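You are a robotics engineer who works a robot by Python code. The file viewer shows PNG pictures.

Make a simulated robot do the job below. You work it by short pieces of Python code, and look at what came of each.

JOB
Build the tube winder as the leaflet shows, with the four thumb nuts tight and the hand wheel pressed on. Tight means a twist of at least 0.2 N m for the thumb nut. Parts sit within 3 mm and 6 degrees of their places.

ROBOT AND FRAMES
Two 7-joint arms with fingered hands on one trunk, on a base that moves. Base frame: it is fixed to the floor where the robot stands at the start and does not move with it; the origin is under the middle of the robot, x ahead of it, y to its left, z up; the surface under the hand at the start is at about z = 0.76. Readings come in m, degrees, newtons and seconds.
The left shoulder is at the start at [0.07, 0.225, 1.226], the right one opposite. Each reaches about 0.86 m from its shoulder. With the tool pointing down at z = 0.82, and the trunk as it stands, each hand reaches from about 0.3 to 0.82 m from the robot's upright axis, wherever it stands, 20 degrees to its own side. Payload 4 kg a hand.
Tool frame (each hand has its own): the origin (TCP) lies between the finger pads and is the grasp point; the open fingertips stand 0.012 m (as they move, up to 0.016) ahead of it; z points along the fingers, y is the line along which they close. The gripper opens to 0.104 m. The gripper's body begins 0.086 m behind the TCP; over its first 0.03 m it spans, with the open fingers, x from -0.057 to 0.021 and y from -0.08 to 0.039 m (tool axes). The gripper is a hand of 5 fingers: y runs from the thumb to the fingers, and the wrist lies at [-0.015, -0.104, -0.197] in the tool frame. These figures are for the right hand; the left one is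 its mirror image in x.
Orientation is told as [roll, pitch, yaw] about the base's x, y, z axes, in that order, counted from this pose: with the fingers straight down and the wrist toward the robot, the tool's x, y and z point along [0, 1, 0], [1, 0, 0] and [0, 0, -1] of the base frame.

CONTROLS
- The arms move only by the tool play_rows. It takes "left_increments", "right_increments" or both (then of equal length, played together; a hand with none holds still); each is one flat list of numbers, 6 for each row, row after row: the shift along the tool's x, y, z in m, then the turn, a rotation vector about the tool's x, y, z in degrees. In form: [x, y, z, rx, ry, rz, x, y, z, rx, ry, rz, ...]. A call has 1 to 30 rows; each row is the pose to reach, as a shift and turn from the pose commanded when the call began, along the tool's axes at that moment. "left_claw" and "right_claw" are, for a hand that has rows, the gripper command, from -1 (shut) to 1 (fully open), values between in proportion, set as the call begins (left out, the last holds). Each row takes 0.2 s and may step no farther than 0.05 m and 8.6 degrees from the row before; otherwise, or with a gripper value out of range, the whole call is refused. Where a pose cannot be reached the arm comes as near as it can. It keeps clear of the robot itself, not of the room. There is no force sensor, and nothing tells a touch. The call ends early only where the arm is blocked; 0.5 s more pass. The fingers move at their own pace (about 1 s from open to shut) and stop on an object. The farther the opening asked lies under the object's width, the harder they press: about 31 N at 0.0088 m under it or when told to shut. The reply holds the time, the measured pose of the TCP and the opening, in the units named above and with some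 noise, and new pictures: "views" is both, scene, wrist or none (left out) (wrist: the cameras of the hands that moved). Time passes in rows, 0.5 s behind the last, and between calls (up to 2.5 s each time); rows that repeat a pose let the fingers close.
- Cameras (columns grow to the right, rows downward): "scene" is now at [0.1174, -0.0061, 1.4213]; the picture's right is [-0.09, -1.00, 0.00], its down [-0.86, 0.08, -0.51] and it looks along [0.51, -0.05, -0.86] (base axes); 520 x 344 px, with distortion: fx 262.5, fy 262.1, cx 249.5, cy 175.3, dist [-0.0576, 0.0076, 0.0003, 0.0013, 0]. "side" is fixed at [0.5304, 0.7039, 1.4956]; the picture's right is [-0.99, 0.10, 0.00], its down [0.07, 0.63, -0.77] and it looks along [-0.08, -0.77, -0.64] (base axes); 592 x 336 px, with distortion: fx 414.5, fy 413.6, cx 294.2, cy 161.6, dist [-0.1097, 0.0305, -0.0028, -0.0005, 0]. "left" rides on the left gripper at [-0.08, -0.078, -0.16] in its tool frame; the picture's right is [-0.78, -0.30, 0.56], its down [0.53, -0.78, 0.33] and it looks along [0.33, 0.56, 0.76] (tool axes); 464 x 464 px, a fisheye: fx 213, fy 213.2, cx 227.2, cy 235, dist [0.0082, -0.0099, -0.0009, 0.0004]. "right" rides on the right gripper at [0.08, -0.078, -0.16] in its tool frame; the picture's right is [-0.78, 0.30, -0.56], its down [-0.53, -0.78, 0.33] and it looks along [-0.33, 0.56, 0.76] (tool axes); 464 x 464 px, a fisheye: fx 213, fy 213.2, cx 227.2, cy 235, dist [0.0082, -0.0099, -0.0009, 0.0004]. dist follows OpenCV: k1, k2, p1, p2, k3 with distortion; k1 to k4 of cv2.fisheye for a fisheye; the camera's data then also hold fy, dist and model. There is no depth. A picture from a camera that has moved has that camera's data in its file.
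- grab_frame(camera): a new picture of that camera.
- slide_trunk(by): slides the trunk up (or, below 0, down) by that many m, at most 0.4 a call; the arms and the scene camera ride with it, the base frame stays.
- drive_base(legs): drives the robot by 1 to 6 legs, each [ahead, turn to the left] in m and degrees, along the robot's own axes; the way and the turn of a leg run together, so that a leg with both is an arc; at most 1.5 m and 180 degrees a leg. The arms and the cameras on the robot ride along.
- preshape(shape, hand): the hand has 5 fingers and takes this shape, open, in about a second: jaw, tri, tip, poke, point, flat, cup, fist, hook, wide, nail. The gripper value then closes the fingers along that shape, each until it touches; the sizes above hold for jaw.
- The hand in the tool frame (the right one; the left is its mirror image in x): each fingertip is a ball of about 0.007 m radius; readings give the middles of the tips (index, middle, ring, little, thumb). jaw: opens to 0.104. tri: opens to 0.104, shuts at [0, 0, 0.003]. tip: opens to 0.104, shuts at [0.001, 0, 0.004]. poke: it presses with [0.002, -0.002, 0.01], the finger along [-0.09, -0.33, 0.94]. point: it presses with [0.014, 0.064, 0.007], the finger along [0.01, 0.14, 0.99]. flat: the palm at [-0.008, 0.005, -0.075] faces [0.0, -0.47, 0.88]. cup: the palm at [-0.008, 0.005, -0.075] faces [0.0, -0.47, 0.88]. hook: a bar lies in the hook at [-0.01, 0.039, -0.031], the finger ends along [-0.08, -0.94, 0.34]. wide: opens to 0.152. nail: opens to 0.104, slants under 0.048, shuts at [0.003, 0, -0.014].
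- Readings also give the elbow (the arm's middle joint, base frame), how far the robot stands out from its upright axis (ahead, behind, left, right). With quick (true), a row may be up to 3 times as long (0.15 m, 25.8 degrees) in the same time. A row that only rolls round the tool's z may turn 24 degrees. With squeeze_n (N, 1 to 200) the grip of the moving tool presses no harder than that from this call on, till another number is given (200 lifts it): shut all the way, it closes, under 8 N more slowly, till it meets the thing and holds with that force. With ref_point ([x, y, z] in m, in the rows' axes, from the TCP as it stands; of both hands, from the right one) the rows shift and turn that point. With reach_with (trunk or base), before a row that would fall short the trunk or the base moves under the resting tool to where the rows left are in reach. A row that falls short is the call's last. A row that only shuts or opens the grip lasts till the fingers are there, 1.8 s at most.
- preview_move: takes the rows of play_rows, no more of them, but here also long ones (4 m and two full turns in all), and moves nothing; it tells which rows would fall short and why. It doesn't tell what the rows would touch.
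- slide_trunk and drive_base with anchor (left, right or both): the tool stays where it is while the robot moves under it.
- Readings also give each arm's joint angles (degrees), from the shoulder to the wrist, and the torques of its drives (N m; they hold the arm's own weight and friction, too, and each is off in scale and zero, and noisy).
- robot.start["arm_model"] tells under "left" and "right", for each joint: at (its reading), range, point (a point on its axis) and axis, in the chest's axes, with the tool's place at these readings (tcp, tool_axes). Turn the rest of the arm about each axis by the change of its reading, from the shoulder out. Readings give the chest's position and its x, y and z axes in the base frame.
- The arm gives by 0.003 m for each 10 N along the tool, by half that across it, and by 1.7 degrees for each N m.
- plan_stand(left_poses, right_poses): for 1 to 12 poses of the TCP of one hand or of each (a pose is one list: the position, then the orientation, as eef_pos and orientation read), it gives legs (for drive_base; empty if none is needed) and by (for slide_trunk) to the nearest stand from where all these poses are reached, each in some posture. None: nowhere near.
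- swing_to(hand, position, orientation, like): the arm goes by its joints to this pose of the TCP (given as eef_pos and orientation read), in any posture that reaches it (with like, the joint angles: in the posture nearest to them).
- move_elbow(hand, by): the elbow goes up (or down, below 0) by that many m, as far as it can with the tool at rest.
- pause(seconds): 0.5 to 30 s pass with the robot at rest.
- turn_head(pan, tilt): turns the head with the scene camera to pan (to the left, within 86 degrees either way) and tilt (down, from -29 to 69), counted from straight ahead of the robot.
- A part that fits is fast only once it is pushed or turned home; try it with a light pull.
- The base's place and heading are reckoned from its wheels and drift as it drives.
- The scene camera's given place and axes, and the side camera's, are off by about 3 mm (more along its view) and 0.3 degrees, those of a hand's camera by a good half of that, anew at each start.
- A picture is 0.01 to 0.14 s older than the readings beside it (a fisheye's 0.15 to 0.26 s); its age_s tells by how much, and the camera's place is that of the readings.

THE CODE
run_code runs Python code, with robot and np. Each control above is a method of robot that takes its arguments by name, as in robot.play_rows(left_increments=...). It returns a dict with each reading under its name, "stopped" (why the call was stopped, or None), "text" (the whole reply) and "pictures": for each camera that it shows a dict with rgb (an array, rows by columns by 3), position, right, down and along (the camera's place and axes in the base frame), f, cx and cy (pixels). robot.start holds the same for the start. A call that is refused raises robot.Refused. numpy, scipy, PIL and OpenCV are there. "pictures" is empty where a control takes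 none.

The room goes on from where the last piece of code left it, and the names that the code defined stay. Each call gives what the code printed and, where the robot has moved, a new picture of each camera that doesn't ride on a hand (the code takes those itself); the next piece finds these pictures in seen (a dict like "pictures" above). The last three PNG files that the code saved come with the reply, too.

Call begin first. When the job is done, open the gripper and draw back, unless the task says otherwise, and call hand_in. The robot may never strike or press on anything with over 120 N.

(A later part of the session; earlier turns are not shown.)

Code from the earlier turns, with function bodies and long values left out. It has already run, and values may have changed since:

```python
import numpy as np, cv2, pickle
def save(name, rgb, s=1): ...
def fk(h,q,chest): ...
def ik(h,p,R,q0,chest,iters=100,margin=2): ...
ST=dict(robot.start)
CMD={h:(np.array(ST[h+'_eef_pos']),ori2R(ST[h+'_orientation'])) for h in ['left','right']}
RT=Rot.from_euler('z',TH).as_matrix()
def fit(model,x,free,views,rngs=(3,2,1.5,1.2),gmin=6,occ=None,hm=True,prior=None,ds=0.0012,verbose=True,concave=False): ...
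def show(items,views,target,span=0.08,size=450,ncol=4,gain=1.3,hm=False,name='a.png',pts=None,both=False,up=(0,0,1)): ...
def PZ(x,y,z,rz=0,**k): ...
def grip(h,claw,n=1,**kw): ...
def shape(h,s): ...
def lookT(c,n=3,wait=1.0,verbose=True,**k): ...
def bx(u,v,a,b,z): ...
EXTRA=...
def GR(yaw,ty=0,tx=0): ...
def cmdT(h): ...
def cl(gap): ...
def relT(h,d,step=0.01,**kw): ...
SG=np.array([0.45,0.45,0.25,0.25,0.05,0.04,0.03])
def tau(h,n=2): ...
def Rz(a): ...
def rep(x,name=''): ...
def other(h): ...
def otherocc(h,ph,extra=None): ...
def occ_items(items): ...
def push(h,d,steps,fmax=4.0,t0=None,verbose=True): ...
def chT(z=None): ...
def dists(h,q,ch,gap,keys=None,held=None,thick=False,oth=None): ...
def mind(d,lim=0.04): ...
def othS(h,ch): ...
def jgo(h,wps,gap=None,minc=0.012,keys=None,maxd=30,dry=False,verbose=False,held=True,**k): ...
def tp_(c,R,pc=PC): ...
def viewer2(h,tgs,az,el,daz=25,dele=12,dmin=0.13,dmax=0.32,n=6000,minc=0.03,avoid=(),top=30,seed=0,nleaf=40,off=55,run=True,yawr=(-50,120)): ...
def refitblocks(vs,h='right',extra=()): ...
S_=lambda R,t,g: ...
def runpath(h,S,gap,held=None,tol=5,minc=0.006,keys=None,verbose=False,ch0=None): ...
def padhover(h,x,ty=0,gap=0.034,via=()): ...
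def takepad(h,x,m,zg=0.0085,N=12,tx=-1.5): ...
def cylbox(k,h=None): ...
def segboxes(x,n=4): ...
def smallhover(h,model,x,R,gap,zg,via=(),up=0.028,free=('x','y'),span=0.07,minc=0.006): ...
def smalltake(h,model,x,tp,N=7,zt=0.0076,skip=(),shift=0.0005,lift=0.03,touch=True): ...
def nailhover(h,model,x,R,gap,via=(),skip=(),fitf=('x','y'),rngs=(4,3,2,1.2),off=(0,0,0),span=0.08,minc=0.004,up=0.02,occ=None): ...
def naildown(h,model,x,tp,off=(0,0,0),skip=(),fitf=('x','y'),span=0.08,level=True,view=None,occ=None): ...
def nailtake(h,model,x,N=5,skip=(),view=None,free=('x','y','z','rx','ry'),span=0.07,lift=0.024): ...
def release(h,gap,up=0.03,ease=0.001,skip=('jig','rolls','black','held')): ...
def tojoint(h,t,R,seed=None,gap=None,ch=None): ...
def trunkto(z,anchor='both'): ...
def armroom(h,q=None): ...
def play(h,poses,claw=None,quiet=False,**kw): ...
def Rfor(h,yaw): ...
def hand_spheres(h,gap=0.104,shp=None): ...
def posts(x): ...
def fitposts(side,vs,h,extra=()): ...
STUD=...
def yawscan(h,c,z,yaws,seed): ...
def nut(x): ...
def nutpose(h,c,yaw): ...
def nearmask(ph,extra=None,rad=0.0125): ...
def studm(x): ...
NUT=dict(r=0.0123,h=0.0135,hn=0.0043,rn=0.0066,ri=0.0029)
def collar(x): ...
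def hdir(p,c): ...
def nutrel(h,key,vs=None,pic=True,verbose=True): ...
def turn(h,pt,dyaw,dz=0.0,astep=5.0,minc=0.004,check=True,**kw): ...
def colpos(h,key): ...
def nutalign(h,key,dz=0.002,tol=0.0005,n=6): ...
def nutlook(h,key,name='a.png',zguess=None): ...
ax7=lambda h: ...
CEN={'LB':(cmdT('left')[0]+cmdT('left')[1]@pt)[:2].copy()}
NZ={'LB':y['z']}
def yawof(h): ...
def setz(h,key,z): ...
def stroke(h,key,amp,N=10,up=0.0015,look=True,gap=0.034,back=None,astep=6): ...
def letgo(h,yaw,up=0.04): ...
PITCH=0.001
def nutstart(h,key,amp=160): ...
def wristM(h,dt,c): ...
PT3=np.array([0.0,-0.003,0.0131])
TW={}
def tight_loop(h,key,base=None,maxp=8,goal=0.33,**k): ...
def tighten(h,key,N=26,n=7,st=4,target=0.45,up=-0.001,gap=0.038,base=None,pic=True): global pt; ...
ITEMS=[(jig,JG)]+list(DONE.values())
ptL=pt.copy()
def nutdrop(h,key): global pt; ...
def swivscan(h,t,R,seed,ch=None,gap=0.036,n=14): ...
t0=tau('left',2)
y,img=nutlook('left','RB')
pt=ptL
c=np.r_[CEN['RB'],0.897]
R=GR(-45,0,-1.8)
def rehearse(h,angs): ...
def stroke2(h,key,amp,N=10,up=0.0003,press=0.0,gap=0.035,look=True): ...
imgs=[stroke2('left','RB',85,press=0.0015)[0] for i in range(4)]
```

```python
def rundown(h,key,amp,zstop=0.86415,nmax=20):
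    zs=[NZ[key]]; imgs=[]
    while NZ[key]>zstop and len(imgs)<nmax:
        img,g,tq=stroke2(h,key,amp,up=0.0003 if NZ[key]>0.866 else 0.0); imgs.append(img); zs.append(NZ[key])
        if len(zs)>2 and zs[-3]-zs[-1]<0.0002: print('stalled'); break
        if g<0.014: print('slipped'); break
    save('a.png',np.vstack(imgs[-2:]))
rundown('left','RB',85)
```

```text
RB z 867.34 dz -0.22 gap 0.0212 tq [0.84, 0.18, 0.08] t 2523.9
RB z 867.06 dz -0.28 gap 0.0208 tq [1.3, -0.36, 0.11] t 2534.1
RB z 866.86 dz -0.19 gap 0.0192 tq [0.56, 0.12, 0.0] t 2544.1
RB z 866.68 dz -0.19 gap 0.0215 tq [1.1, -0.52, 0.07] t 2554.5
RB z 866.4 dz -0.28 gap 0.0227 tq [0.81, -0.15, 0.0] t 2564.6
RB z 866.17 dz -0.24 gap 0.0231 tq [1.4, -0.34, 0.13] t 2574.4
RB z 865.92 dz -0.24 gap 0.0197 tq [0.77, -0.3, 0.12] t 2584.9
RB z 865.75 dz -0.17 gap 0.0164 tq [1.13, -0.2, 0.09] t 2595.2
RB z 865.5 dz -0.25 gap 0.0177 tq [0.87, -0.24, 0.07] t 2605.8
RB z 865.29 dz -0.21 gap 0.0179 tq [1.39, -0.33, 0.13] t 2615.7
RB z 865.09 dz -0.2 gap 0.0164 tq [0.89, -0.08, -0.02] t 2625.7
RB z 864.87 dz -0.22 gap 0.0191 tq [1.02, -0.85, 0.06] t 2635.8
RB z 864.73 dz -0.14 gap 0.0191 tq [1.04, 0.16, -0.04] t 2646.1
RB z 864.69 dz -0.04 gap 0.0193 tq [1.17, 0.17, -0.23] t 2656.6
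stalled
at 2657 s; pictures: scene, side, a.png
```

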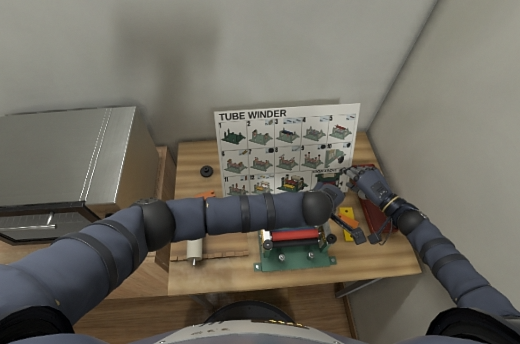

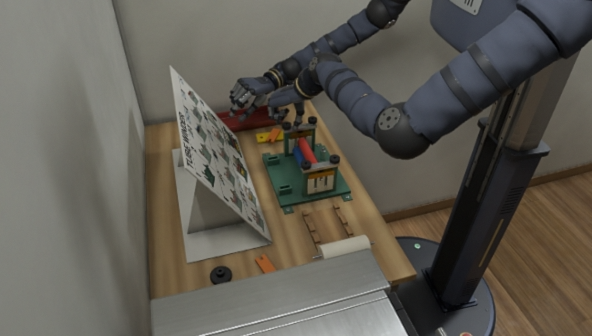

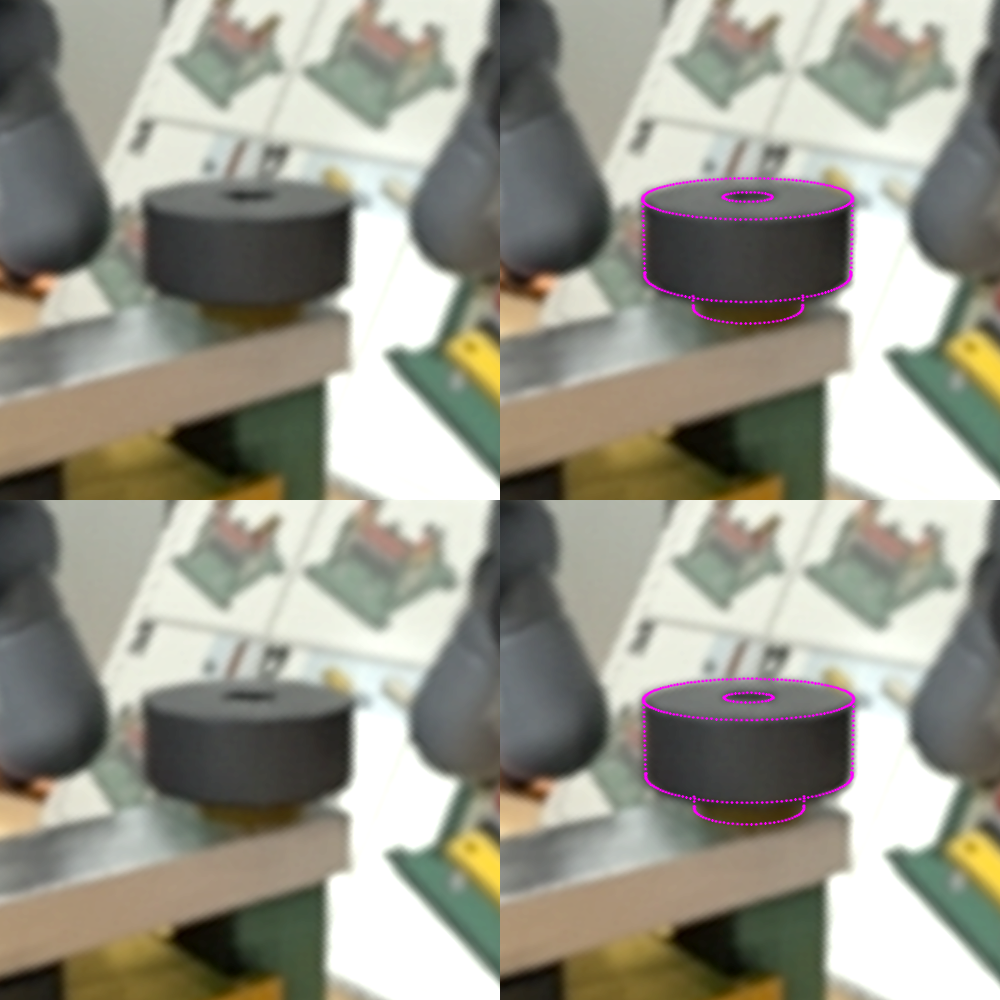

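```python
relT('left',[0,0,0.035],minc=-0.01,skip=('jig',),quiet=True); EXTRA['jig'][-1]=bx(STUD['RB'][0],STUD['RB'][1],0.0123,0.0123,0.878)
av=[(STUD['RF']-[0,0,0.01]-GR(a)@ptL,GR(a)) for a in (-150,-120,-85,-50,-60)]
q=viewer2('right',[STUD['RF']+[0,0,-0.004],STUD['RF']+[0,0,0.006]],-130,10,daz=20,dele=8,dmax=0.30,avoid=av,n=14000,minc=0.03); print(armroom('right'))
c=np.r_[CEN['RF'],0.899]; R=GR(-55,0,-1.8); jgo('left',[(c-R@pt,R)],minc=0.005)
rehearse('left',[-20,-20,-20,-15,-15,25,25,20,20])
y,img=nutlook('left','RF',zguess=0.8685); rep(y); NZ['RF']=y['z']
```

```text
viewer d 0.133 az -113 el 5 at [ 0.481 -0.368  0.849] [ -6. -50.  40.] [ -2.  37. -20.  64. -18.  50.  42.]
path clearance mm {'rwall': (25, 3), 'leaf': (38, 0)}
right at [ 0.481 -0.368  0.849] [ -6.4 -50.1  40.4] q [-1.4, 37.8, -21.0, 63.7, -16.4, 49.8, 41.5] chest 1.349 {'rwall': 25}
0.0348930581290247
path clearance mm {'jig': (20, 3)}
  end q [ 42.  -3. -91.  92.  14. -65.  49.] elbow [0.323 0.126 1.105] ik 0.0
left at [ 0.343 -0.282  0.912] [ -0.   -1.8 -55. ] q [40.4, -2.8, -89.1, 91.7, 13.0, -65.9, 47.0] chest 1.3498 {'jig': 20}
-75 [ 47.  -0. -92.  90.  31. -53.  27.] {'jig': 22, 'self': 59} 1.3498
-95 [ 55.  -1. -96.  84.  56. -44.  -1.] {'jig': 22} 1.3498
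-115 [ 54.  -4. -91.  75.  78. -50. -38.] {'jig': 21} 1.3495
-130 [ 54.  -8. -89.  67.  88. -59. -60.] {'jig': 21, 'self': 52} 1.3495
-145 [ 55. -14. -88.  56.  94. -69. -79.] {'jig': 21, 'self': 40} 1.3495
-120 [ 54.  -5. -91.  72.  82. -52. -46.] {'jig': 21, 'self': 59} 1.3493
-95 [ 52.  -1. -92.  84.  55. -46.  -4.] {'jig': 22} 1.3498
-75 [ 44.  -0. -88.  90.  30. -55.  23.] {'jig': 22, 'self': 54} 1.3497
-55 [ 37.  -3. -86.  92.  11. -66.  43.] {'jig': 20, 'self': 34} 1.3494
 at [ 342.43 -281.26  867.81] rpy [-2.51  1.1  -0.02]
at 2671 s; pictures: scene, side, a.png
```

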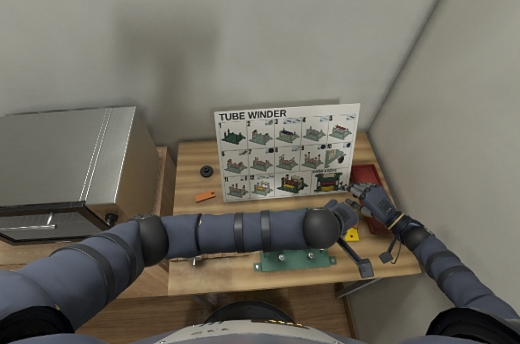

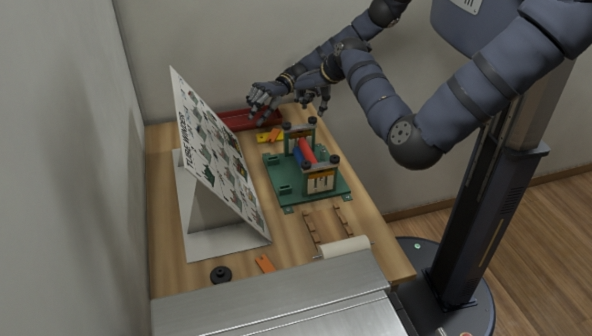

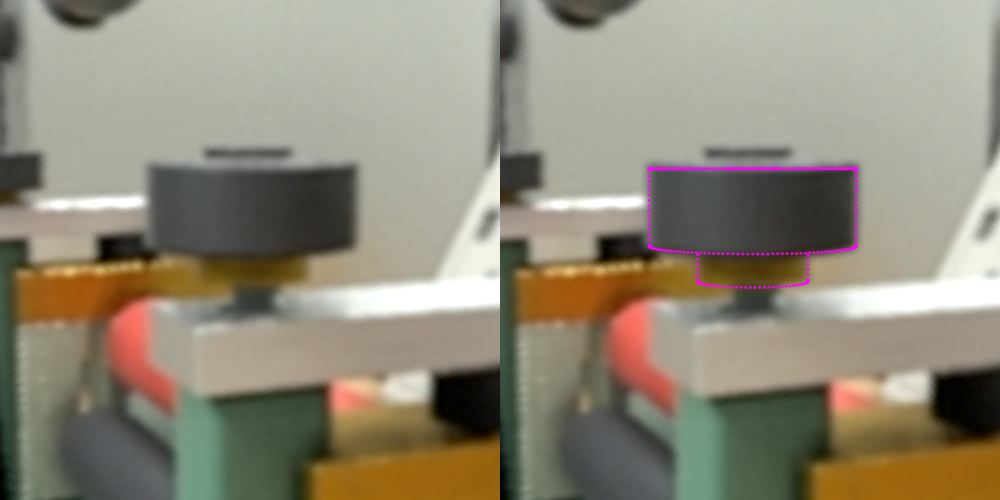

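```python
def nutlook(h,key,name='a.png',zguess=None):
    pv=lookT(other(h),3,1.0,False); s=STUD[key]
    z0=zguess if zguess is not None else (cmdT(h)[0]+cmdT(h)[1]@pt)[2]
    y=PZ(s[0],s[1],z0,**NUT); t,R=cmdT(h); ph={'gap':ST[h+'_finger_gap'],'true':(t,R)}
    y=fit(nut,y,['x','y','z'],[pv],rngs=(3,2,1.2),ds=0.0007,occ=otherocc(h,ph,occ_items([i for i in ITEMS if i[0] is not nut])),prior={'x':0.0007,'y':0.0007,'z':0.003},verbose=False)
    return y,show([(nut,y)],[pv],s+[0,0,-0.002],0.06,500,2,gain=1.6,both=True,name=name)
y,img=nutlook('left','RF',zguess=0.8685); NZ['RF']=y['z']; print(NZ)
for i in range(3): stroke2('left','RF',90,press=0.0015)
rundown('left','RF',90,zstop=0.8635)
```

```text
{'LB': 0.8637, 'LF': 0.8637, 'RF': np.float64(0.8683055683577056), 'RB': np.float64(0.8646905189209234)}
RF z 868.03 dz -0.28 gap 0.0202 tq [1.12, -0.13, 0.0] t 2685.2
RF z 867.48 dz -0.55 gap 0.0199 tq [0.75, 0.01, -0.06] t 2696.4
RF z 867.4 dz -0.08 gap 0.0213 tq [0.69, -0.23, -0.04] t 2707.4
RF z 867.07 dz -0.33 gap 0.0187 tq [1.19, -0.01, -0.04] t 2719.0
RF z 867.0 dz -0.07 gap 0.0164 tq [1.04, 0.02, -0.02] t 2729.3
RF z 866.88 dz -0.12 gap 0.018 tq [0.32, 0.31, -0.16] t 2740.8
stalled
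at 2741 s; pictures: scene, side, a.png
```

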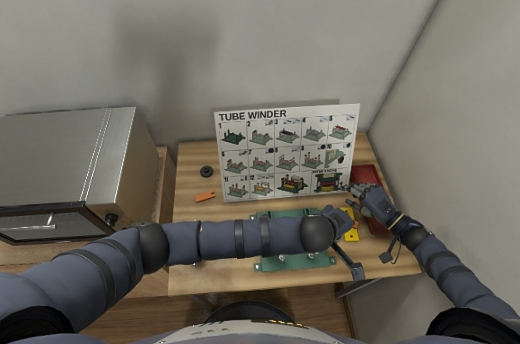

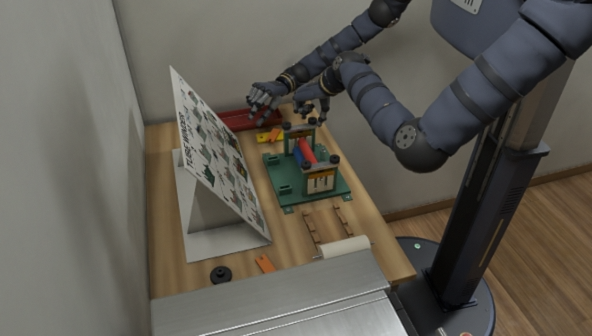

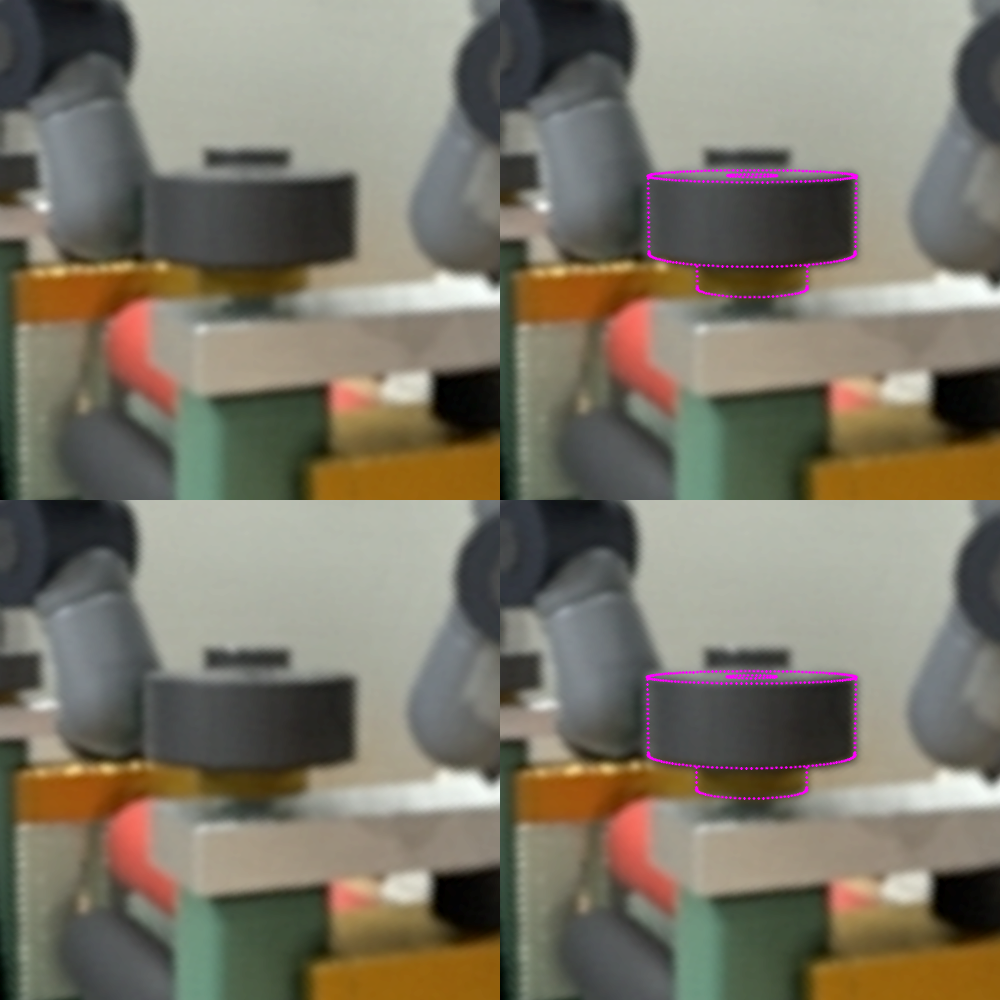

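```python
def rundown(h,key,amp,zstop=0.86415,nmax=20):
    zs=[NZ[key]]; imgs=[]
    while NZ[key]>zstop and len(imgs)<nmax:
        img,g,tq=stroke2(h,key,amp,up=0.0003 if NZ[key]>0.866 else 0.0); imgs.append(img); zs.append(NZ[key])
        k=4 if NZ[key]>0.865 else 3
        if len(zs)>=k and zs[-k]-zs[-1]<0.0001*(k-1): print('stalled'); break
        if g<0.014: print('slipped'); break
    save('a.png',np.vstack(imgs[-2:]))
rundown('left','RF',90,zstop=0.8636)
```

```text
RF z 866.71 dz -0.17 gap 0.0162 tq [0.73, 0.21, 0.0] t 2751.8
RF z 866.46 dz -0.25 gap 0.0185 tq [0.9, 0.05, 0.07] t 2761.9
RF z 866.24 dz -0.22 gap 0.0201 tq [0.76, -0.33, 0.12] t 2773.0
RF z 866.0 dz -0.24 gap 0.0179 tq [1.56, 0.25, -0.04] t 2784.3
RF z 865.73 dz -0.27 gap 0.0194 tq [1.03, -0.81, 0.06] t 2796.0
RF z 865.51 dz -0.22 gap 0.0179 tq [0.71, -0.37, -0.05] t 2807.2
RF z 865.22 dz -0.29 gap 0.0168 tq [0.91, 0.17, -0.03] t 2817.7
RF z 864.98 dz -0.24 gap 0.0178 tq [1.13, -0.04, 0.02] t 2827.9
RF z 864.2 dz -0.77 gap 0.0202 tq [1.11, -0.15, 0.03] t 2838.2
RF z 864.5 dz 0.3 gap 0.0199 tq [0.75, -0.01, -0.13] t 2848.6
RF z 864.43 dz -0.07 gap 0.0209 tq [0.67, -0.4, -0.1] t 2859.4
stalled
at 2859 s; pictures: scene, side, a.png
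```

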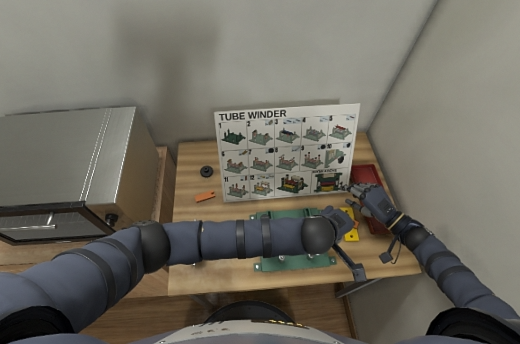

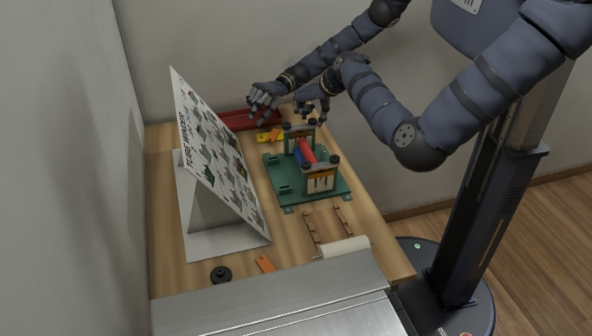

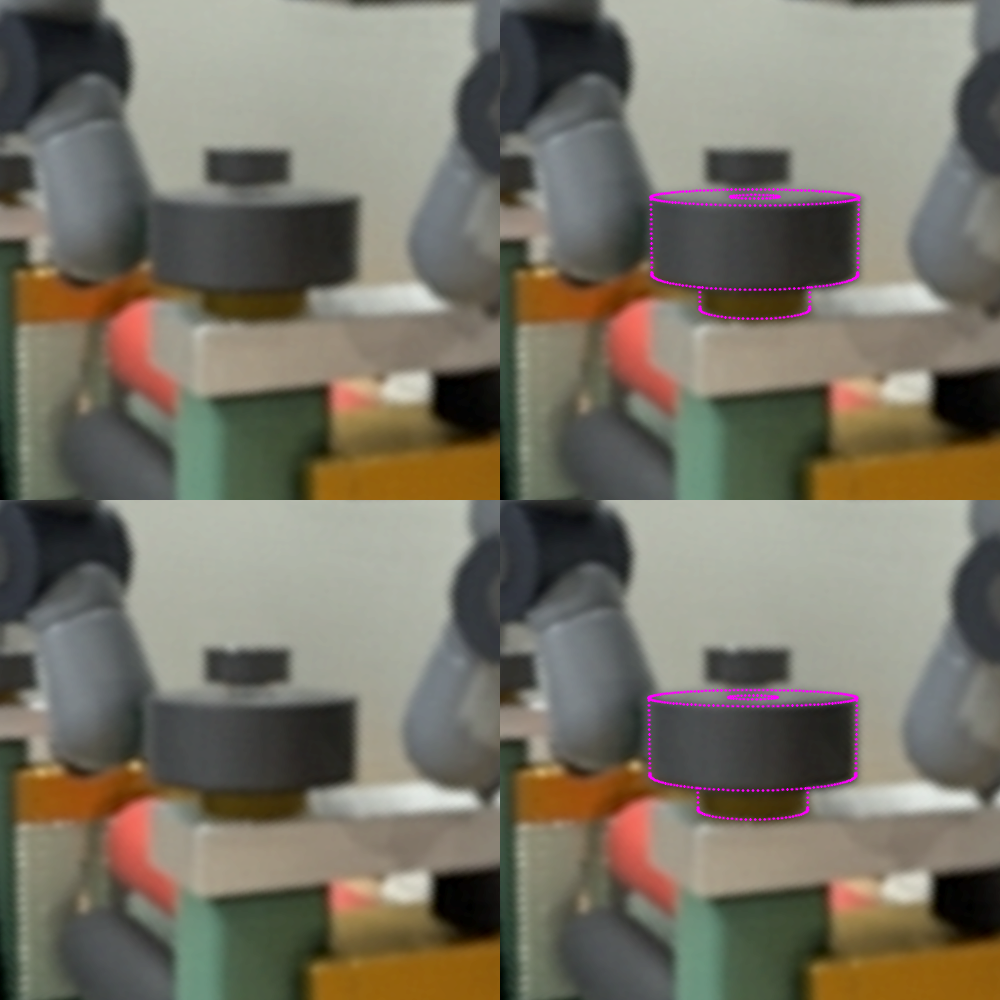

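```python
relT('left',[0,0,0.04],minc=-0.01,skip=('jig',),quiet=True)
shape('left','tri'); grip('left',cl(0.038),2,quiet=True)
NZ['RF']=0.8640
baseRF=tighten('left','RF',N=26,n=7)
```

```text
0 deg twist 0.18 F [-1.6 -1.8 -0.5] gap 0.0105 x [-10.1   7.1  -1.9] z [4.8 3.9 2.9] (was 0.10 [-0.6 -2.4 -0.8])
    4 deg twist 0.20 F [-0.9  1.9 -0.7] gap 0.0105 x [-10.1   5.1  -1.9] z [4.8 4.1 2.9] 
    8 deg twist 0.18 F [-0.6  0.9  1.6] gap 0.0105 x [-10.7   7.7  -2.5] z [4.7 5.  2.6] 
   12 deg twist 0.21 F [1.5 0.6 0.3] gap 0.0104 x [-10.7   7.7  -2.1] z [4.7 5.  2.6] (was 0.18 [0.5 2.8 0.5])
   16 deg twist 0.25 F [1.7 2.4 0.3] gap 0.0103 x [-10.5   7.7  -0.6] z [4.  5.  2.7] (was 0.23 [ 2.9 -0.3 -0.3])
   20 deg twist 0.32 F [1.4 2.8 0.2] gap 0.0114 x [-7.7  4.6 -0.3] z [4.2 3.5 3.1] (was 0.28 [3.  3.2 0.9])
   24 deg twist 0.07 F [ 3.2 -0.6 -0.9] gap 0.0117 x [-8.4 10.1 -0.3] z [3.5 4.2 3.1] (was 0.12 [ 4.7 -0.7 -0.4])
   28 deg twist -0.08 F [ 9.8 -2.   1.4] gap 0.0104 x [-7.8  9.4  1.1] z [0.5 3.9 1.3] (was 0.17 [4.2 2.1 0.8])
Traceback (most recent call last):
  File "code327", line 4, in <module>
    baseRF=tighten('left','RF',N=26,n=7)
  File "code305", line 22, in tighten
    if pic: y,img=nutlook(h,key,'a.png',NZ[key])
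                  ~~~~~~~^^^^^^^^^^^^^^^^^^^^^^^
  File "code325", line 5, in nutlook
    y=fit(nut,y,['x','y','z'],[pv],rngs=(3,2,1.2),ds=0.0007,occ=otherocc(h,ph,occ_items([i for i in ITEMS if i[0] is not nut])),prior={'x':0.0007,'y':0.0007,'z':0.003},verbose=False)
ValueError: need at least one array to concatenate
at 2906 s; pictures: scene, side
```

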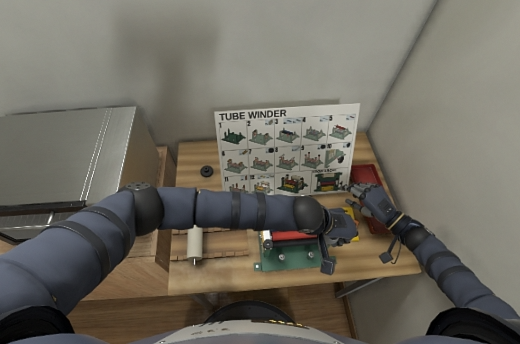

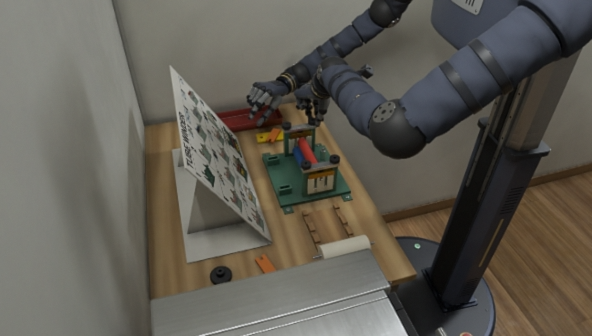

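```python
grip('left',cl(0.038),2,quiet=True); pt=PT3; setz('left','RF',NZ['RF']-0.001); turn('left',pt,32,astep=8); turn('left',pt,-4); pt=ptL; print(yawof('left'))
def wrench(h,dt,c):
    p,R,pts,ax=fk(h,np.array(ST[h+'_joint angles']),chT()); J=np.hstack([np.cross(ax,c-pts),ax])
    A=np.vstack([J/SG[:,None],np.diag([0,0,0,1/0.15,1/0.15,0])]); return np.linalg.lstsq(A,np.r_[dt/SG,np.zeros(6)],rcond=None)[0]
def tighten(h,key,N=26,n=6,st=4,target=0.45,up=-0.001,gap=0.038,base=None):
    global pt
    ptk=pt; pt=PT3
    try:
        grip(h,cl(gap),1,quiet=True); t,R=cmdT(h); c=t+R@pt
        if np.hypot(*(c[:2]-CEN[key]))>0.004: relT(h,np.r_[CEN[key]-c[:2],0],minc=0.004,quiet=True)
        setz(h,key,NZ[key]+up); cz=np.r_[STUD[key][:2],NZ[key]+0.009]
        if base is None:
            turn(h,pt,4); turn(h,pt,-4); base=[tau(h,3)]
            for i in range(n): turn(h,pt,-st); base.append(tau(h,3))
            turn(h,pt,n*st+4,astep=8); turn(h,pt,-4)
        grip(h,-1,1,squeeze_n=6,quiet=True); grip(h,-1,2,squeeze_n=N,quiet=True); out=[]; k=0; g0=ST[h+'_finger_gap']
        for i in range(n+1):
            if i: turn(h,pt,-st); k=i
            dt=tau(h,3)-base[i]; M,F=wristM(h,dt,cz); w=wrench(h,dt,cz); out.append(-w[5])
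            print('  %3d deg twist %.2f / %.2f F'%(i*st,-M,-w[5]),np.round(w[:3],1),'gap',ST[h+'_finger_gap'])
            if i and (-w[5]>target or ST[h+'_finger_gap']<g0-0.005 or np.hypot(*w[:2])>9): break
            if np.hypot(*w[:2])>2.5 and i<n: CMD[h]=(CMD[h][0]-RT@np.r_[np.clip(w[:2]*0.0002,-0.001,0.001),0],CMD[h][1]) if False else CMD[h]; play(h,[(CMD[h][0]-RT@np.r_[np.clip(w[:2]*0.0002,-0.001,0.001),0],CMD[h][1])],quiet=True)
        grip(h,cl(gap),2,quiet=True); setz(h,key,NZ[key]+up); turn(h,pt,k*st+4,astep=8); turn(h,pt,-4)
        TW.setdefault(key,[]).append(np.round(out,2)); return base
    finally: pt=ptk
baseRF=tighten('left','RF'); print(); tighten('left','RF',base=baseRF);
```

```text
-55.00002142406326
    0 deg twist 0.02 / 0.04 F [ 1.7 -1.8  1. ] gap 0.0124
    4 deg twist 0.13 / 0.10 F [ 0.3 -3.1 -0.3] gap 0.0123
    8 deg twist 0.16 / 0.12 F [ 2.2 -0.4 -0.2] gap 0.0123
   12 deg twist 0.32 / 0.35 F [ 3.2 -0.9  0.3] gap 0.0123
   16 deg twist 0.26 / 0.31 F [4.  0.3 1.3] gap 0.0116
   20 deg twist 0.30 / 0.32 F [4.2 0.5 2.1] gap 0.0118
   24 deg twist 0.32 / 0.33 F [4.  0.3 0.6] gap 0.0124

    0 deg twist 0.01 / 0.02 F [0.8 0.8 0.8] gap 0.013
    4 deg twist 0.09 / 0.14 F [ 0.5 -0.3 -0.1] gap 0.0118
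    8 deg twist -0.02 / -0.02 F [2.7 2.2 0.4] gap 0.0118
   12 deg twist 0.13 / 0.15 F [ 3.9 -0.4 -0.6] gap 0.0114
   16 deg twist 0.17 / 0.17 F [2.9 0.3 1. ] gap 0.0117
   20 deg twist 0.23 / 0.21 F [ 1.  -0.9 -0.8] gap 0.0118
   24 deg twist 0.34 / 0.34 F [ 1.3 -1.4 -0.6] gap 0.0117
at 2971 s; pictures: scene, side
```

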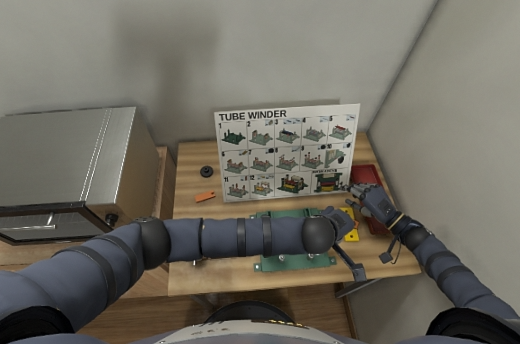

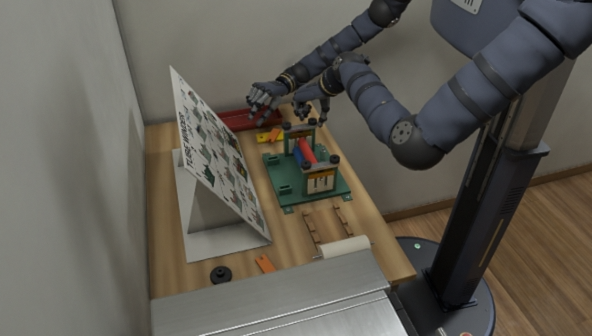

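```python
relT('left',[0,0,0.035],minc=-0.01,skip=('jig',),quiet=True)
NZ['RB']=0.8641; pt=PT3
c=np.r_[CEN['RB'],0.899]; R=GR(-48,0,-1.8); jgo('left',[(c-R@pt,R)],minc=0.005); pt=ptL
baseRB=tighten('left','RB',n=7); print(); tighten('left','RB',n=7,base=baseRB); print(); tighten('left','RB',n=7,N=28,base=baseRB);
```

```text
path clearance mm {'jig': (19, 1), 'self': (36, 0), 'arm': (39, 3)}
  end q [ 46.  -4. -87.  82.  18. -62.  50.] elbow [0.339 0.119 1.124] ik 0.0
left at [ 0.416 -0.283  0.912] [ -0.   -1.8 -48. ] q [48.5, -3.8, -89.8, 82.4, 19.0, -61.1, 52.2] chest 1.3496 {'jig': 24}
    0 deg twist 0.06 / -0.08 F [-2.5  0.6  0. ] gap 0.0089
    4 deg twist 0.22 / 0.16 F [-3.6 -0.1 -0.4] gap 0.0089
    8 deg twist 0.23 / 0.13 F [-1.2 -0.4 -0.1] gap 0.0089
   12 deg twist 0.23 / 0.15 F [-2.  -1.1  0. ] gap 0.0089
   16 deg twist 0.06 / 0.05 F [-5.3 -1.5 -0.9] gap 0.0094
   20 deg twist 0.12 / 0.00 F [-4.9 -3.  -1.9] gap 0.0104
   24 deg twist 0.24 / 0.21 F [-0.3 -1.2  0.4] gap 0.0104
   28 deg twist 0.24 / 0.24 F [-0.  -0.3 -0.4] gap 0.0105

    0 deg twist 0.06 / -0.06 F [-1.9  1.4 -0.3] gap 0.0141
    4 deg twist 0.08 / -0.01 F [-1.1 -0.2 -0.1] gap 0.0114
    8 deg twist 0.25 / 0.18 F [-0.3 -0.3  0.2] gap 0.0112
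   12 deg twist 0.26 / 0.17 F [-2.7 -0.2 -0.5] gap 0.0111
   16 deg twist 0.22 / 0.16 F [ 2.4 -0.5 -0.1] gap 0.0122
   20 deg twist 0.27 / 0.22 F [ 1.4 -1.4 -0.7] gap 0.0122
   24 deg twist 0.29 / 0.25 F [ 2.9 -1.7 -0.3] gap 0.0122
   28 deg twist 0.33 / 0.30 F [ 1.9 -1.   0.1] gap 0.0122

    0 deg twist 0.03 / -0.04 F [0.2 1.1 0.3] gap 0.0148
    4 deg twist 0.10 / 0.05 F [-1.1  0.8  0.4] gap 0.0129
    8 deg twist 0.18 / 0.08 F [-2.1 -1.8 -0.8] gap 0.0131
   12 deg twist 0.18 / 0.10 F [0.9 0.9 1.6] gap 0.0131
   16 deg twist 0.23 / 0.21 F [ 5.8 -0.8  0.7] gap 0.0133
   20 deg twist -0.01 / -0.05 F [7.1 2.  1.6] gap 0.0119
   24 deg twist -0.01 / -0.02 F [ 6.7 -0.5  1.6] gap 0.0132
   28 deg twist 0.05 / 0.03 F [ 3.3 -1.7 -0.4] gap 0.0136
at 3069 s; pictures: scene, side
```

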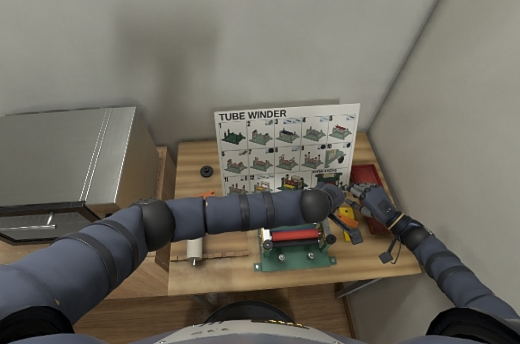

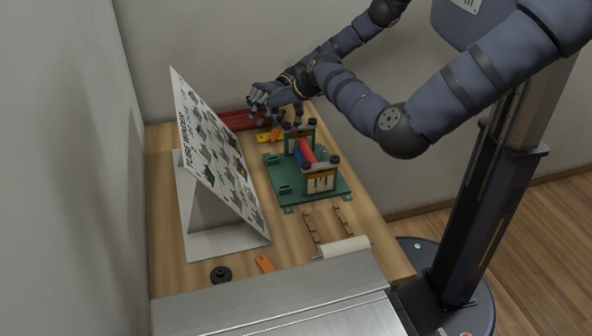

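```python
import inspect,time
print(TW)
_=tighten('left','RB',n=7,base=baseRB)
```

```text
{'LF': [array([0.05, 0.04, 0.1 , 0.16, 0.09, 0.17, 0.23, 0.23, 0.23]), array([0.  , 0.03, 0.15, 0.31, 0.32, 0.38, 0.39, 0.38, 0.3 ]), array([0.02, 0.06, 0.19, 0.2 , 0.23, 0.37, 0.19, 0.28, 0.07])], 'LB': [array([-0.03,  0.01,  0.11,  0.03,  0.  , -0.05, -0.05, -0.14, -0.12]), array([-0.05,  0.02,  0.12,  0.02,  0.13,  0.11,  0.06,  0.01,  0.  ]), array([-0.06,  0.08,  0.15,  0.09,  0.22,  0.17,  0.1 ,  0.06,  0.05]), array([ 0.12,  0.17,  0.29,  0.2 ,  0.21,  0.13,  0.16, -0.05, -0.17]), array([ 0.06,  0.17,  0.26,  0.15,  0.05,  0.01,  0.09, -0.14, -0.15]), array([ 0.02, -0.02,  0.06,  0.14,  0.19,  0.25,  0.26,  0.11, -0.  ]), array([ 0.15,  0.18,  0.26,  0.39,  0.2 ,  0.29, -0.2 , -0.26, -0.16]), array([-0.15,  0.11,  0.09,  0.22,  0.25,  0.4 ,  0.35,  0.35])], 'RF': [array([0.04, 0.1 , 0.12, 0.35, 0.31, 0.32, 0.33]), array([ 0.02,  0.14, -0.02,  0.15,  0.17,  0.21,  0.34])], 'RB': [array([-0.08,  0.16,  0.13,  0.15,  0.05,  0.  ,  0.21,  0.24]), array([-0.06, -0.01,  0.18,  0.17,  0.16,  0.22,  0.25,  0.3 ]), array([-0.04,  0.05,  0.08,  0.1 ,  0.21, -0.05, -0.02,  0.03])]}
    0 deg twist -0.01 / -0.09 F [ 0.2 -0.1  0.8] gap 0.0117
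    4 deg twist 0.02 / 0.03 F [ 0.8 -1.5  0.5] gap 0.0116
    8 deg twist 0.07 / -0.03 F [ 1.6 -2.5  0.7] gap 0.0094
   12 deg twist 0.23 / 0.21 F [-0.1 -2.3 -0.2] gap 0.0105
   16 deg twist 0.37 / 0.35 F [-2.  -3.5 -1. ] gap 0.0099
   20 deg twist 0.30 / 0.28 F [-3.6 -2.  -0.4] gap 0.0108
   24 deg twist 0.31 / 0.31 F [-3.3 -2.3 -0.5] gap 0.0102
   28 deg twist 0.31 / 0.30 F [-3.5 -2.  -1. ] gap 0.0103
at 3094 s; pictures: scene, side
```

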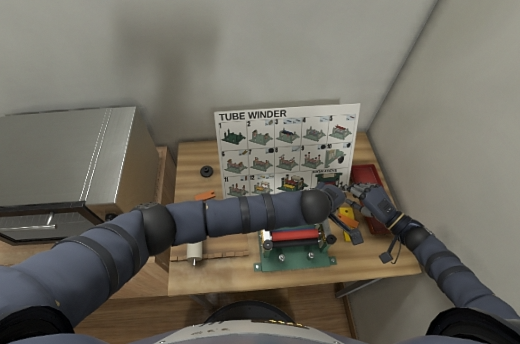

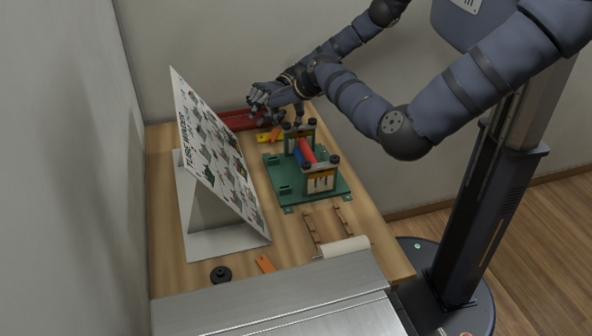

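```python
_=tighten('left','RB',n=7,base=baseRB)
```

```text
0 deg twist 0.04 / -0.06 F [-1.4  0.   0.7] gap 0.0153
    4 deg twist 0.03 / -0.05 F [-1.4 -0.2  1.2] gap 0.0154
    8 deg twist 0.10 / -0.01 F [-3.1 -0.9 -0.3] gap 0.0136
   12 deg twist 0.17 / 0.10 F [-1.  -1.6  1.9] gap 0.0135
   16 deg twist 0.20 / 0.16 F [-2.4 -2.1 -0. ] gap 0.0135
   20 deg twist 0.21 / 0.15 F [ 1.1 -2.7  4.1] gap 0.0133
   24 deg twist 0.26 / 0.22 F [-0.  -1.8  2.7] gap 0.0122
   28 deg twist 0.38 / 0.36 F [-1.2 -3.1  2.4] gap 0.0119
at 3119 s; pictures: scene, side
```

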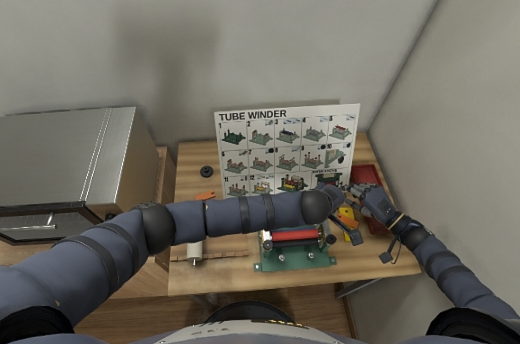

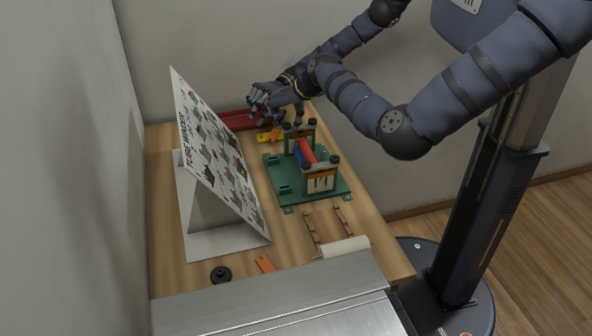

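```python
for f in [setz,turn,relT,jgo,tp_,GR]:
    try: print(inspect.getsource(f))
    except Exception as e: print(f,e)
print(CEN,NZ,PT3,STUD)
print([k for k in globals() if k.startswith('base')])
print(EXTRA)
relT('left',[0,0,0.04],minc=-0.01,skip=('jig',))
print(cmdT('left'),yawof(cmdT('left')[1]) if True else '')
```

```text
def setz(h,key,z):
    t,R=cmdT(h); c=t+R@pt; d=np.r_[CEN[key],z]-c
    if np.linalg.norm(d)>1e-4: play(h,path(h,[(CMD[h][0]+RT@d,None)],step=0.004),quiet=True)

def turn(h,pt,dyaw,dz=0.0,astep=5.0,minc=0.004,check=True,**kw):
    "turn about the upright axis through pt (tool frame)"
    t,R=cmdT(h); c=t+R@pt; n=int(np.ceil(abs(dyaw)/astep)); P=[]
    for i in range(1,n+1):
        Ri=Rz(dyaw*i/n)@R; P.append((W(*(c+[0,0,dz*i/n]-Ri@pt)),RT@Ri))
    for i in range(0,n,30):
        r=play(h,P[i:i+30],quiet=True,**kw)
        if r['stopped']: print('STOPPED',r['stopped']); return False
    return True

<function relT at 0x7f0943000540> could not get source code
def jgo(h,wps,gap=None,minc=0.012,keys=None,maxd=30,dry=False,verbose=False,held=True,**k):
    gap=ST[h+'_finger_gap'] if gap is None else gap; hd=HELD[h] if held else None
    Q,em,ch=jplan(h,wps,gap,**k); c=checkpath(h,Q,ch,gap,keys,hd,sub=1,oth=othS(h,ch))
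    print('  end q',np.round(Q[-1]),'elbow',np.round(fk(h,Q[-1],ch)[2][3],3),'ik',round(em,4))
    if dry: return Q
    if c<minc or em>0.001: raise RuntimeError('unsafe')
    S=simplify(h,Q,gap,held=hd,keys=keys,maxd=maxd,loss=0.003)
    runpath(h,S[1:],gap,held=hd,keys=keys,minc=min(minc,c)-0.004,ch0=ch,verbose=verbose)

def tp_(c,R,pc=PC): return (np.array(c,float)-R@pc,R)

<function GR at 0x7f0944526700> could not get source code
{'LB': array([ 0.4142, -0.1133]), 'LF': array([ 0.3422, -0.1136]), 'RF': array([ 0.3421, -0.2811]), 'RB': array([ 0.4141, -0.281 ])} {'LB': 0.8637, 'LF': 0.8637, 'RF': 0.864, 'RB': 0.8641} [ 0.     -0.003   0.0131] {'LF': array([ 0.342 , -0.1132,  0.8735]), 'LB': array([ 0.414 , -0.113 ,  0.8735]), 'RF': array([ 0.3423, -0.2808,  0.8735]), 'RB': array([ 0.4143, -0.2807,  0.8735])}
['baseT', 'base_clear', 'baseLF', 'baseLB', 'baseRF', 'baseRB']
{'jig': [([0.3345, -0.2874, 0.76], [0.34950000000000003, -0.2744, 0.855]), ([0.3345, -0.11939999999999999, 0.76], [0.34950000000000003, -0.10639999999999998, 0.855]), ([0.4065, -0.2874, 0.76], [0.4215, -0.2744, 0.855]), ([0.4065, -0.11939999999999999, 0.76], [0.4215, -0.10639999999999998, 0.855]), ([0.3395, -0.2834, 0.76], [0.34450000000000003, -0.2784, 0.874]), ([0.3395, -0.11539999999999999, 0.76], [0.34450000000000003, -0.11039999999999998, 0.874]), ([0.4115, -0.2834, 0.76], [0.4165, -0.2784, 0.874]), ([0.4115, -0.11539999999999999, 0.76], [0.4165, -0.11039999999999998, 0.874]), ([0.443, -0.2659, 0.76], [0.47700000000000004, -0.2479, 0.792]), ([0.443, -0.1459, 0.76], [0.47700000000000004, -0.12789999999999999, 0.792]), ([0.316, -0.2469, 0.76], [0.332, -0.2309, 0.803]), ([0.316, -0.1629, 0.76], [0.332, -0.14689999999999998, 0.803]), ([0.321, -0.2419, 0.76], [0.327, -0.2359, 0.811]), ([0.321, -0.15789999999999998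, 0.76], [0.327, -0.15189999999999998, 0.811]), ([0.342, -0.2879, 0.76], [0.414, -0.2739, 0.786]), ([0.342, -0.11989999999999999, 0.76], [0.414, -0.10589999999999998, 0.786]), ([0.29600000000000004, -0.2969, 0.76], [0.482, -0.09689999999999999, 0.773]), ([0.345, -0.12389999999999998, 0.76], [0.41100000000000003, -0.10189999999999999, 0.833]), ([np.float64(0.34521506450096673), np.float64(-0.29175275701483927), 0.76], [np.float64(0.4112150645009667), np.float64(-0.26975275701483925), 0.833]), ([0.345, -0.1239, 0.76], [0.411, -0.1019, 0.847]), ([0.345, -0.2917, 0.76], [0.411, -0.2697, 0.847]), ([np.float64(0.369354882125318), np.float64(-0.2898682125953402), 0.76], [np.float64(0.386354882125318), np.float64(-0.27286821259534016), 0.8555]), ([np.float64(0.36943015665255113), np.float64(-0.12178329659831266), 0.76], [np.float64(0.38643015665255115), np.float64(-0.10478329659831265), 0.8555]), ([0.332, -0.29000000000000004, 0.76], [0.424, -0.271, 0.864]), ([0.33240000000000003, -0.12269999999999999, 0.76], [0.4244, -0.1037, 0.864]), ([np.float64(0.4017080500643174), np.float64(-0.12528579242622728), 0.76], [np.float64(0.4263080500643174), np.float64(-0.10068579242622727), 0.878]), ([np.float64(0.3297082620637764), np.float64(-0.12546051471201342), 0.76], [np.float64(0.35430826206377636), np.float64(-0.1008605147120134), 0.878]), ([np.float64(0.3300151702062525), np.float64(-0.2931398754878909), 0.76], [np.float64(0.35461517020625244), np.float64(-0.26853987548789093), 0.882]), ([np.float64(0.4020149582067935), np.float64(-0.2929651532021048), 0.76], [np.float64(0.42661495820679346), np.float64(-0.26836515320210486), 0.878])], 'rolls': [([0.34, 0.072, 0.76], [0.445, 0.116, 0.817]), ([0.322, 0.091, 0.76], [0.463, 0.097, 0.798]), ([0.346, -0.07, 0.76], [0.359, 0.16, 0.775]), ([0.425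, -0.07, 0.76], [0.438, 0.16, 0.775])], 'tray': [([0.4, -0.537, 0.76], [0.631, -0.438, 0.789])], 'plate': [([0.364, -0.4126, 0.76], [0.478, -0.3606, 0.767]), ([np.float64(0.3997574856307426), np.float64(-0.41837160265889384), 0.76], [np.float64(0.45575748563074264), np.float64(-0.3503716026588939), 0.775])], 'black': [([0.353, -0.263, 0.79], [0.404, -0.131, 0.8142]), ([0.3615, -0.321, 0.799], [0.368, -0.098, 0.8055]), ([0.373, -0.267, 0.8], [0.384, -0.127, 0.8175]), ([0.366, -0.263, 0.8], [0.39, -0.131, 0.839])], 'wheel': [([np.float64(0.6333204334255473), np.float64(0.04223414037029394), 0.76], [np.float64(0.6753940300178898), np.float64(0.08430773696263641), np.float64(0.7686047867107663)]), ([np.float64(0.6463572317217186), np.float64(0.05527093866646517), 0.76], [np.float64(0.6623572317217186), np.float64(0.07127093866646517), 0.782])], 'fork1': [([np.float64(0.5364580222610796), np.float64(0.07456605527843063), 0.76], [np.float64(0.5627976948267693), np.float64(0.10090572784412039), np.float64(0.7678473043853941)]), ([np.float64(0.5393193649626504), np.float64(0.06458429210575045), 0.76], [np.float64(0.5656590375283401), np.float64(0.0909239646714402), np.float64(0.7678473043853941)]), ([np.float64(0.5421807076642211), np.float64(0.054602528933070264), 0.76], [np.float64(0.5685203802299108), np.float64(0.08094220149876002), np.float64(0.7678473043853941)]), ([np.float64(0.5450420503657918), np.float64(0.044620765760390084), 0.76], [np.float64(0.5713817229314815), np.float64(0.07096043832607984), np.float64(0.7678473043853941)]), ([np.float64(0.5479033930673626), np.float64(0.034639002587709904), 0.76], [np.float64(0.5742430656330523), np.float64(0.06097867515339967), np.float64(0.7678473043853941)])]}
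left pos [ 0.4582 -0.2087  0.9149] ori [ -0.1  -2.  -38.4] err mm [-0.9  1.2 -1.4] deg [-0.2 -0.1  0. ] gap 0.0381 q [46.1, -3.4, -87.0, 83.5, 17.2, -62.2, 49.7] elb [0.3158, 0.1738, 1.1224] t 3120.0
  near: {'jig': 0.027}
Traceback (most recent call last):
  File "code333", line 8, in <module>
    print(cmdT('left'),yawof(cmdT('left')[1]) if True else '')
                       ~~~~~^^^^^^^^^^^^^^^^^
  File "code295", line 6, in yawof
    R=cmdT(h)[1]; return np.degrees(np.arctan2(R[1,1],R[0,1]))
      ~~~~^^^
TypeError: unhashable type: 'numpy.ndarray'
at 3120 s; pictures: scene, side
```

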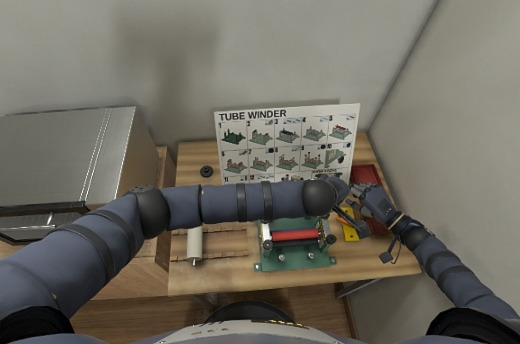

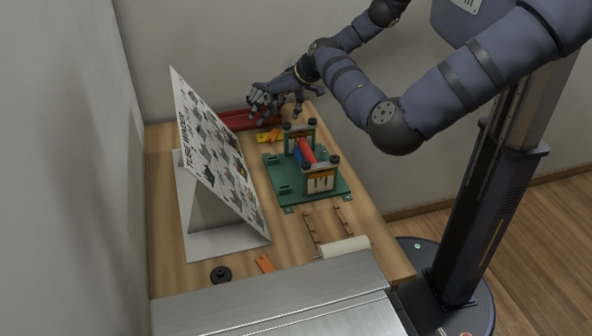

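```python
print(yawof('left'))
pt_old=pt; pt=PT3
turn('left',PT3,-55-yawof('left'))
t,R=cmdT('left'); c=t+R@PT3; print(c)
relT('left',np.r_[CEN['RF']-c[:2],0],minc=0.008)
print(yawof('left'))
setz('left','RF',NZ['RF']+0.015)
lookT('left'); 
from PIL import Image
im=np.hstack([robot.grab_frame(camera='left')['pictures']['left']['rgb'],robot.grab_frame(camera='right')['pictures']['right']['rgb']]); Image.fromarray(im).save('v.png')
```

```text
-47.999966145429944
[ 0.4141 -0.281   0.9031]
left pos [ 0.3874 -0.2237  0.9149] ori [  0.   -2.2 -45.4] err mm [-0.5 -1.5 -1.4] deg [-0.3 -0.3  0. ] gap 0.0381 q [43.9, -3.1, -92.2, 92.0, 14.7, -65.3, 51.0] elb [0.3075, 0.1781, 1.1118] t 3122.7
  near: {'jig': 0.024}
-54.99999999999999
loc left 37 med 0.047 d [ 1.19  1.01 -0.36] [-0.   -0.13 -0.07] tool-cmd(T) mm [ 0.84 -0.84  0.17] [-0.21 -0.13  0.21]
at 3125 s; pictures: scene, side, v.png
```

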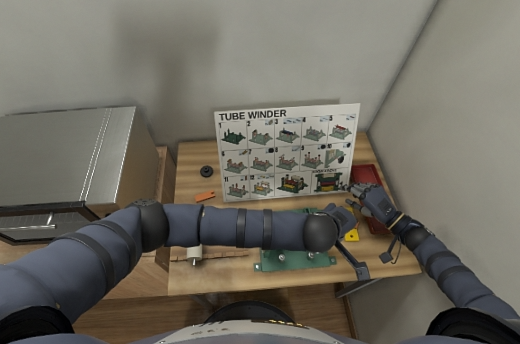

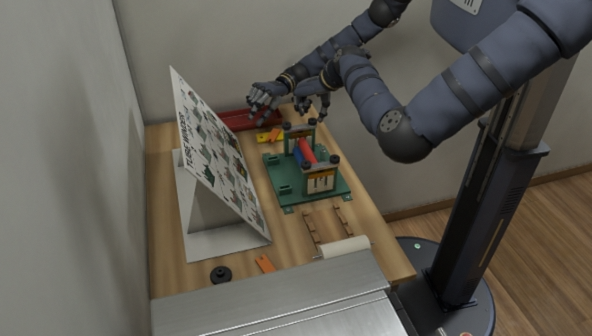

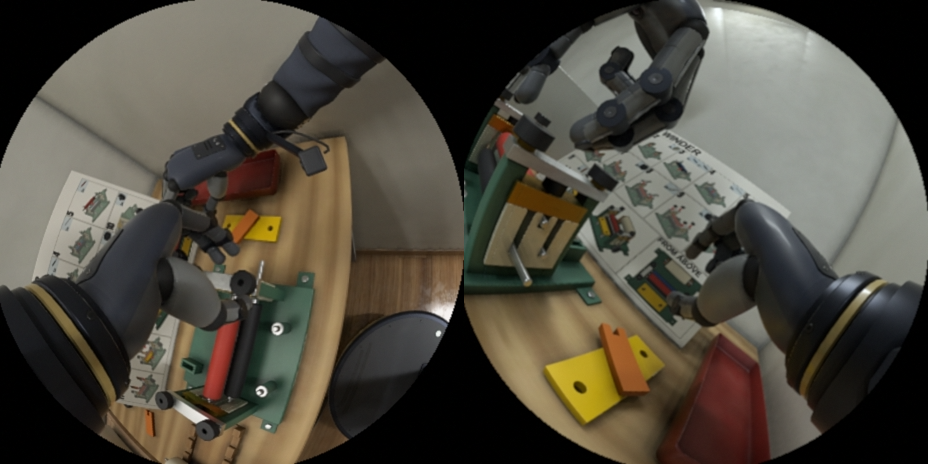

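```python
baseRF=tighten('left','RF',n=7)
```

```text
0 deg twist -0.05 / -0.07 F [2.9 0.4 1.5] gap 0.0127
    4 deg twist -0.15 / -0.17 F [5.4 2.4 3. ] gap 0.0137
    8 deg twist 0.00 / 0.01 F [4.  1.9 2.9] gap 0.0123
   12 deg twist 0.04 / 0.03 F [ 2.6 -0.  -0.1] gap 0.0126
   16 deg twist 0.08 / 0.07 F [ 2.7 -0.7 -0.5] gap 0.0122
   20 deg twist 0.17 / 0.16 F [ 0.3 -3.2 -1. ] gap 0.0125
   24 deg twist 0.11 / 0.11 F [ 3.1 -2.3  2.2] gap 0.0125
   28 deg twist 0.19 / 0.20 F [ 1.7 -3.   0.6] gap 0.012
at 3172 s; pictures: scene, side
```

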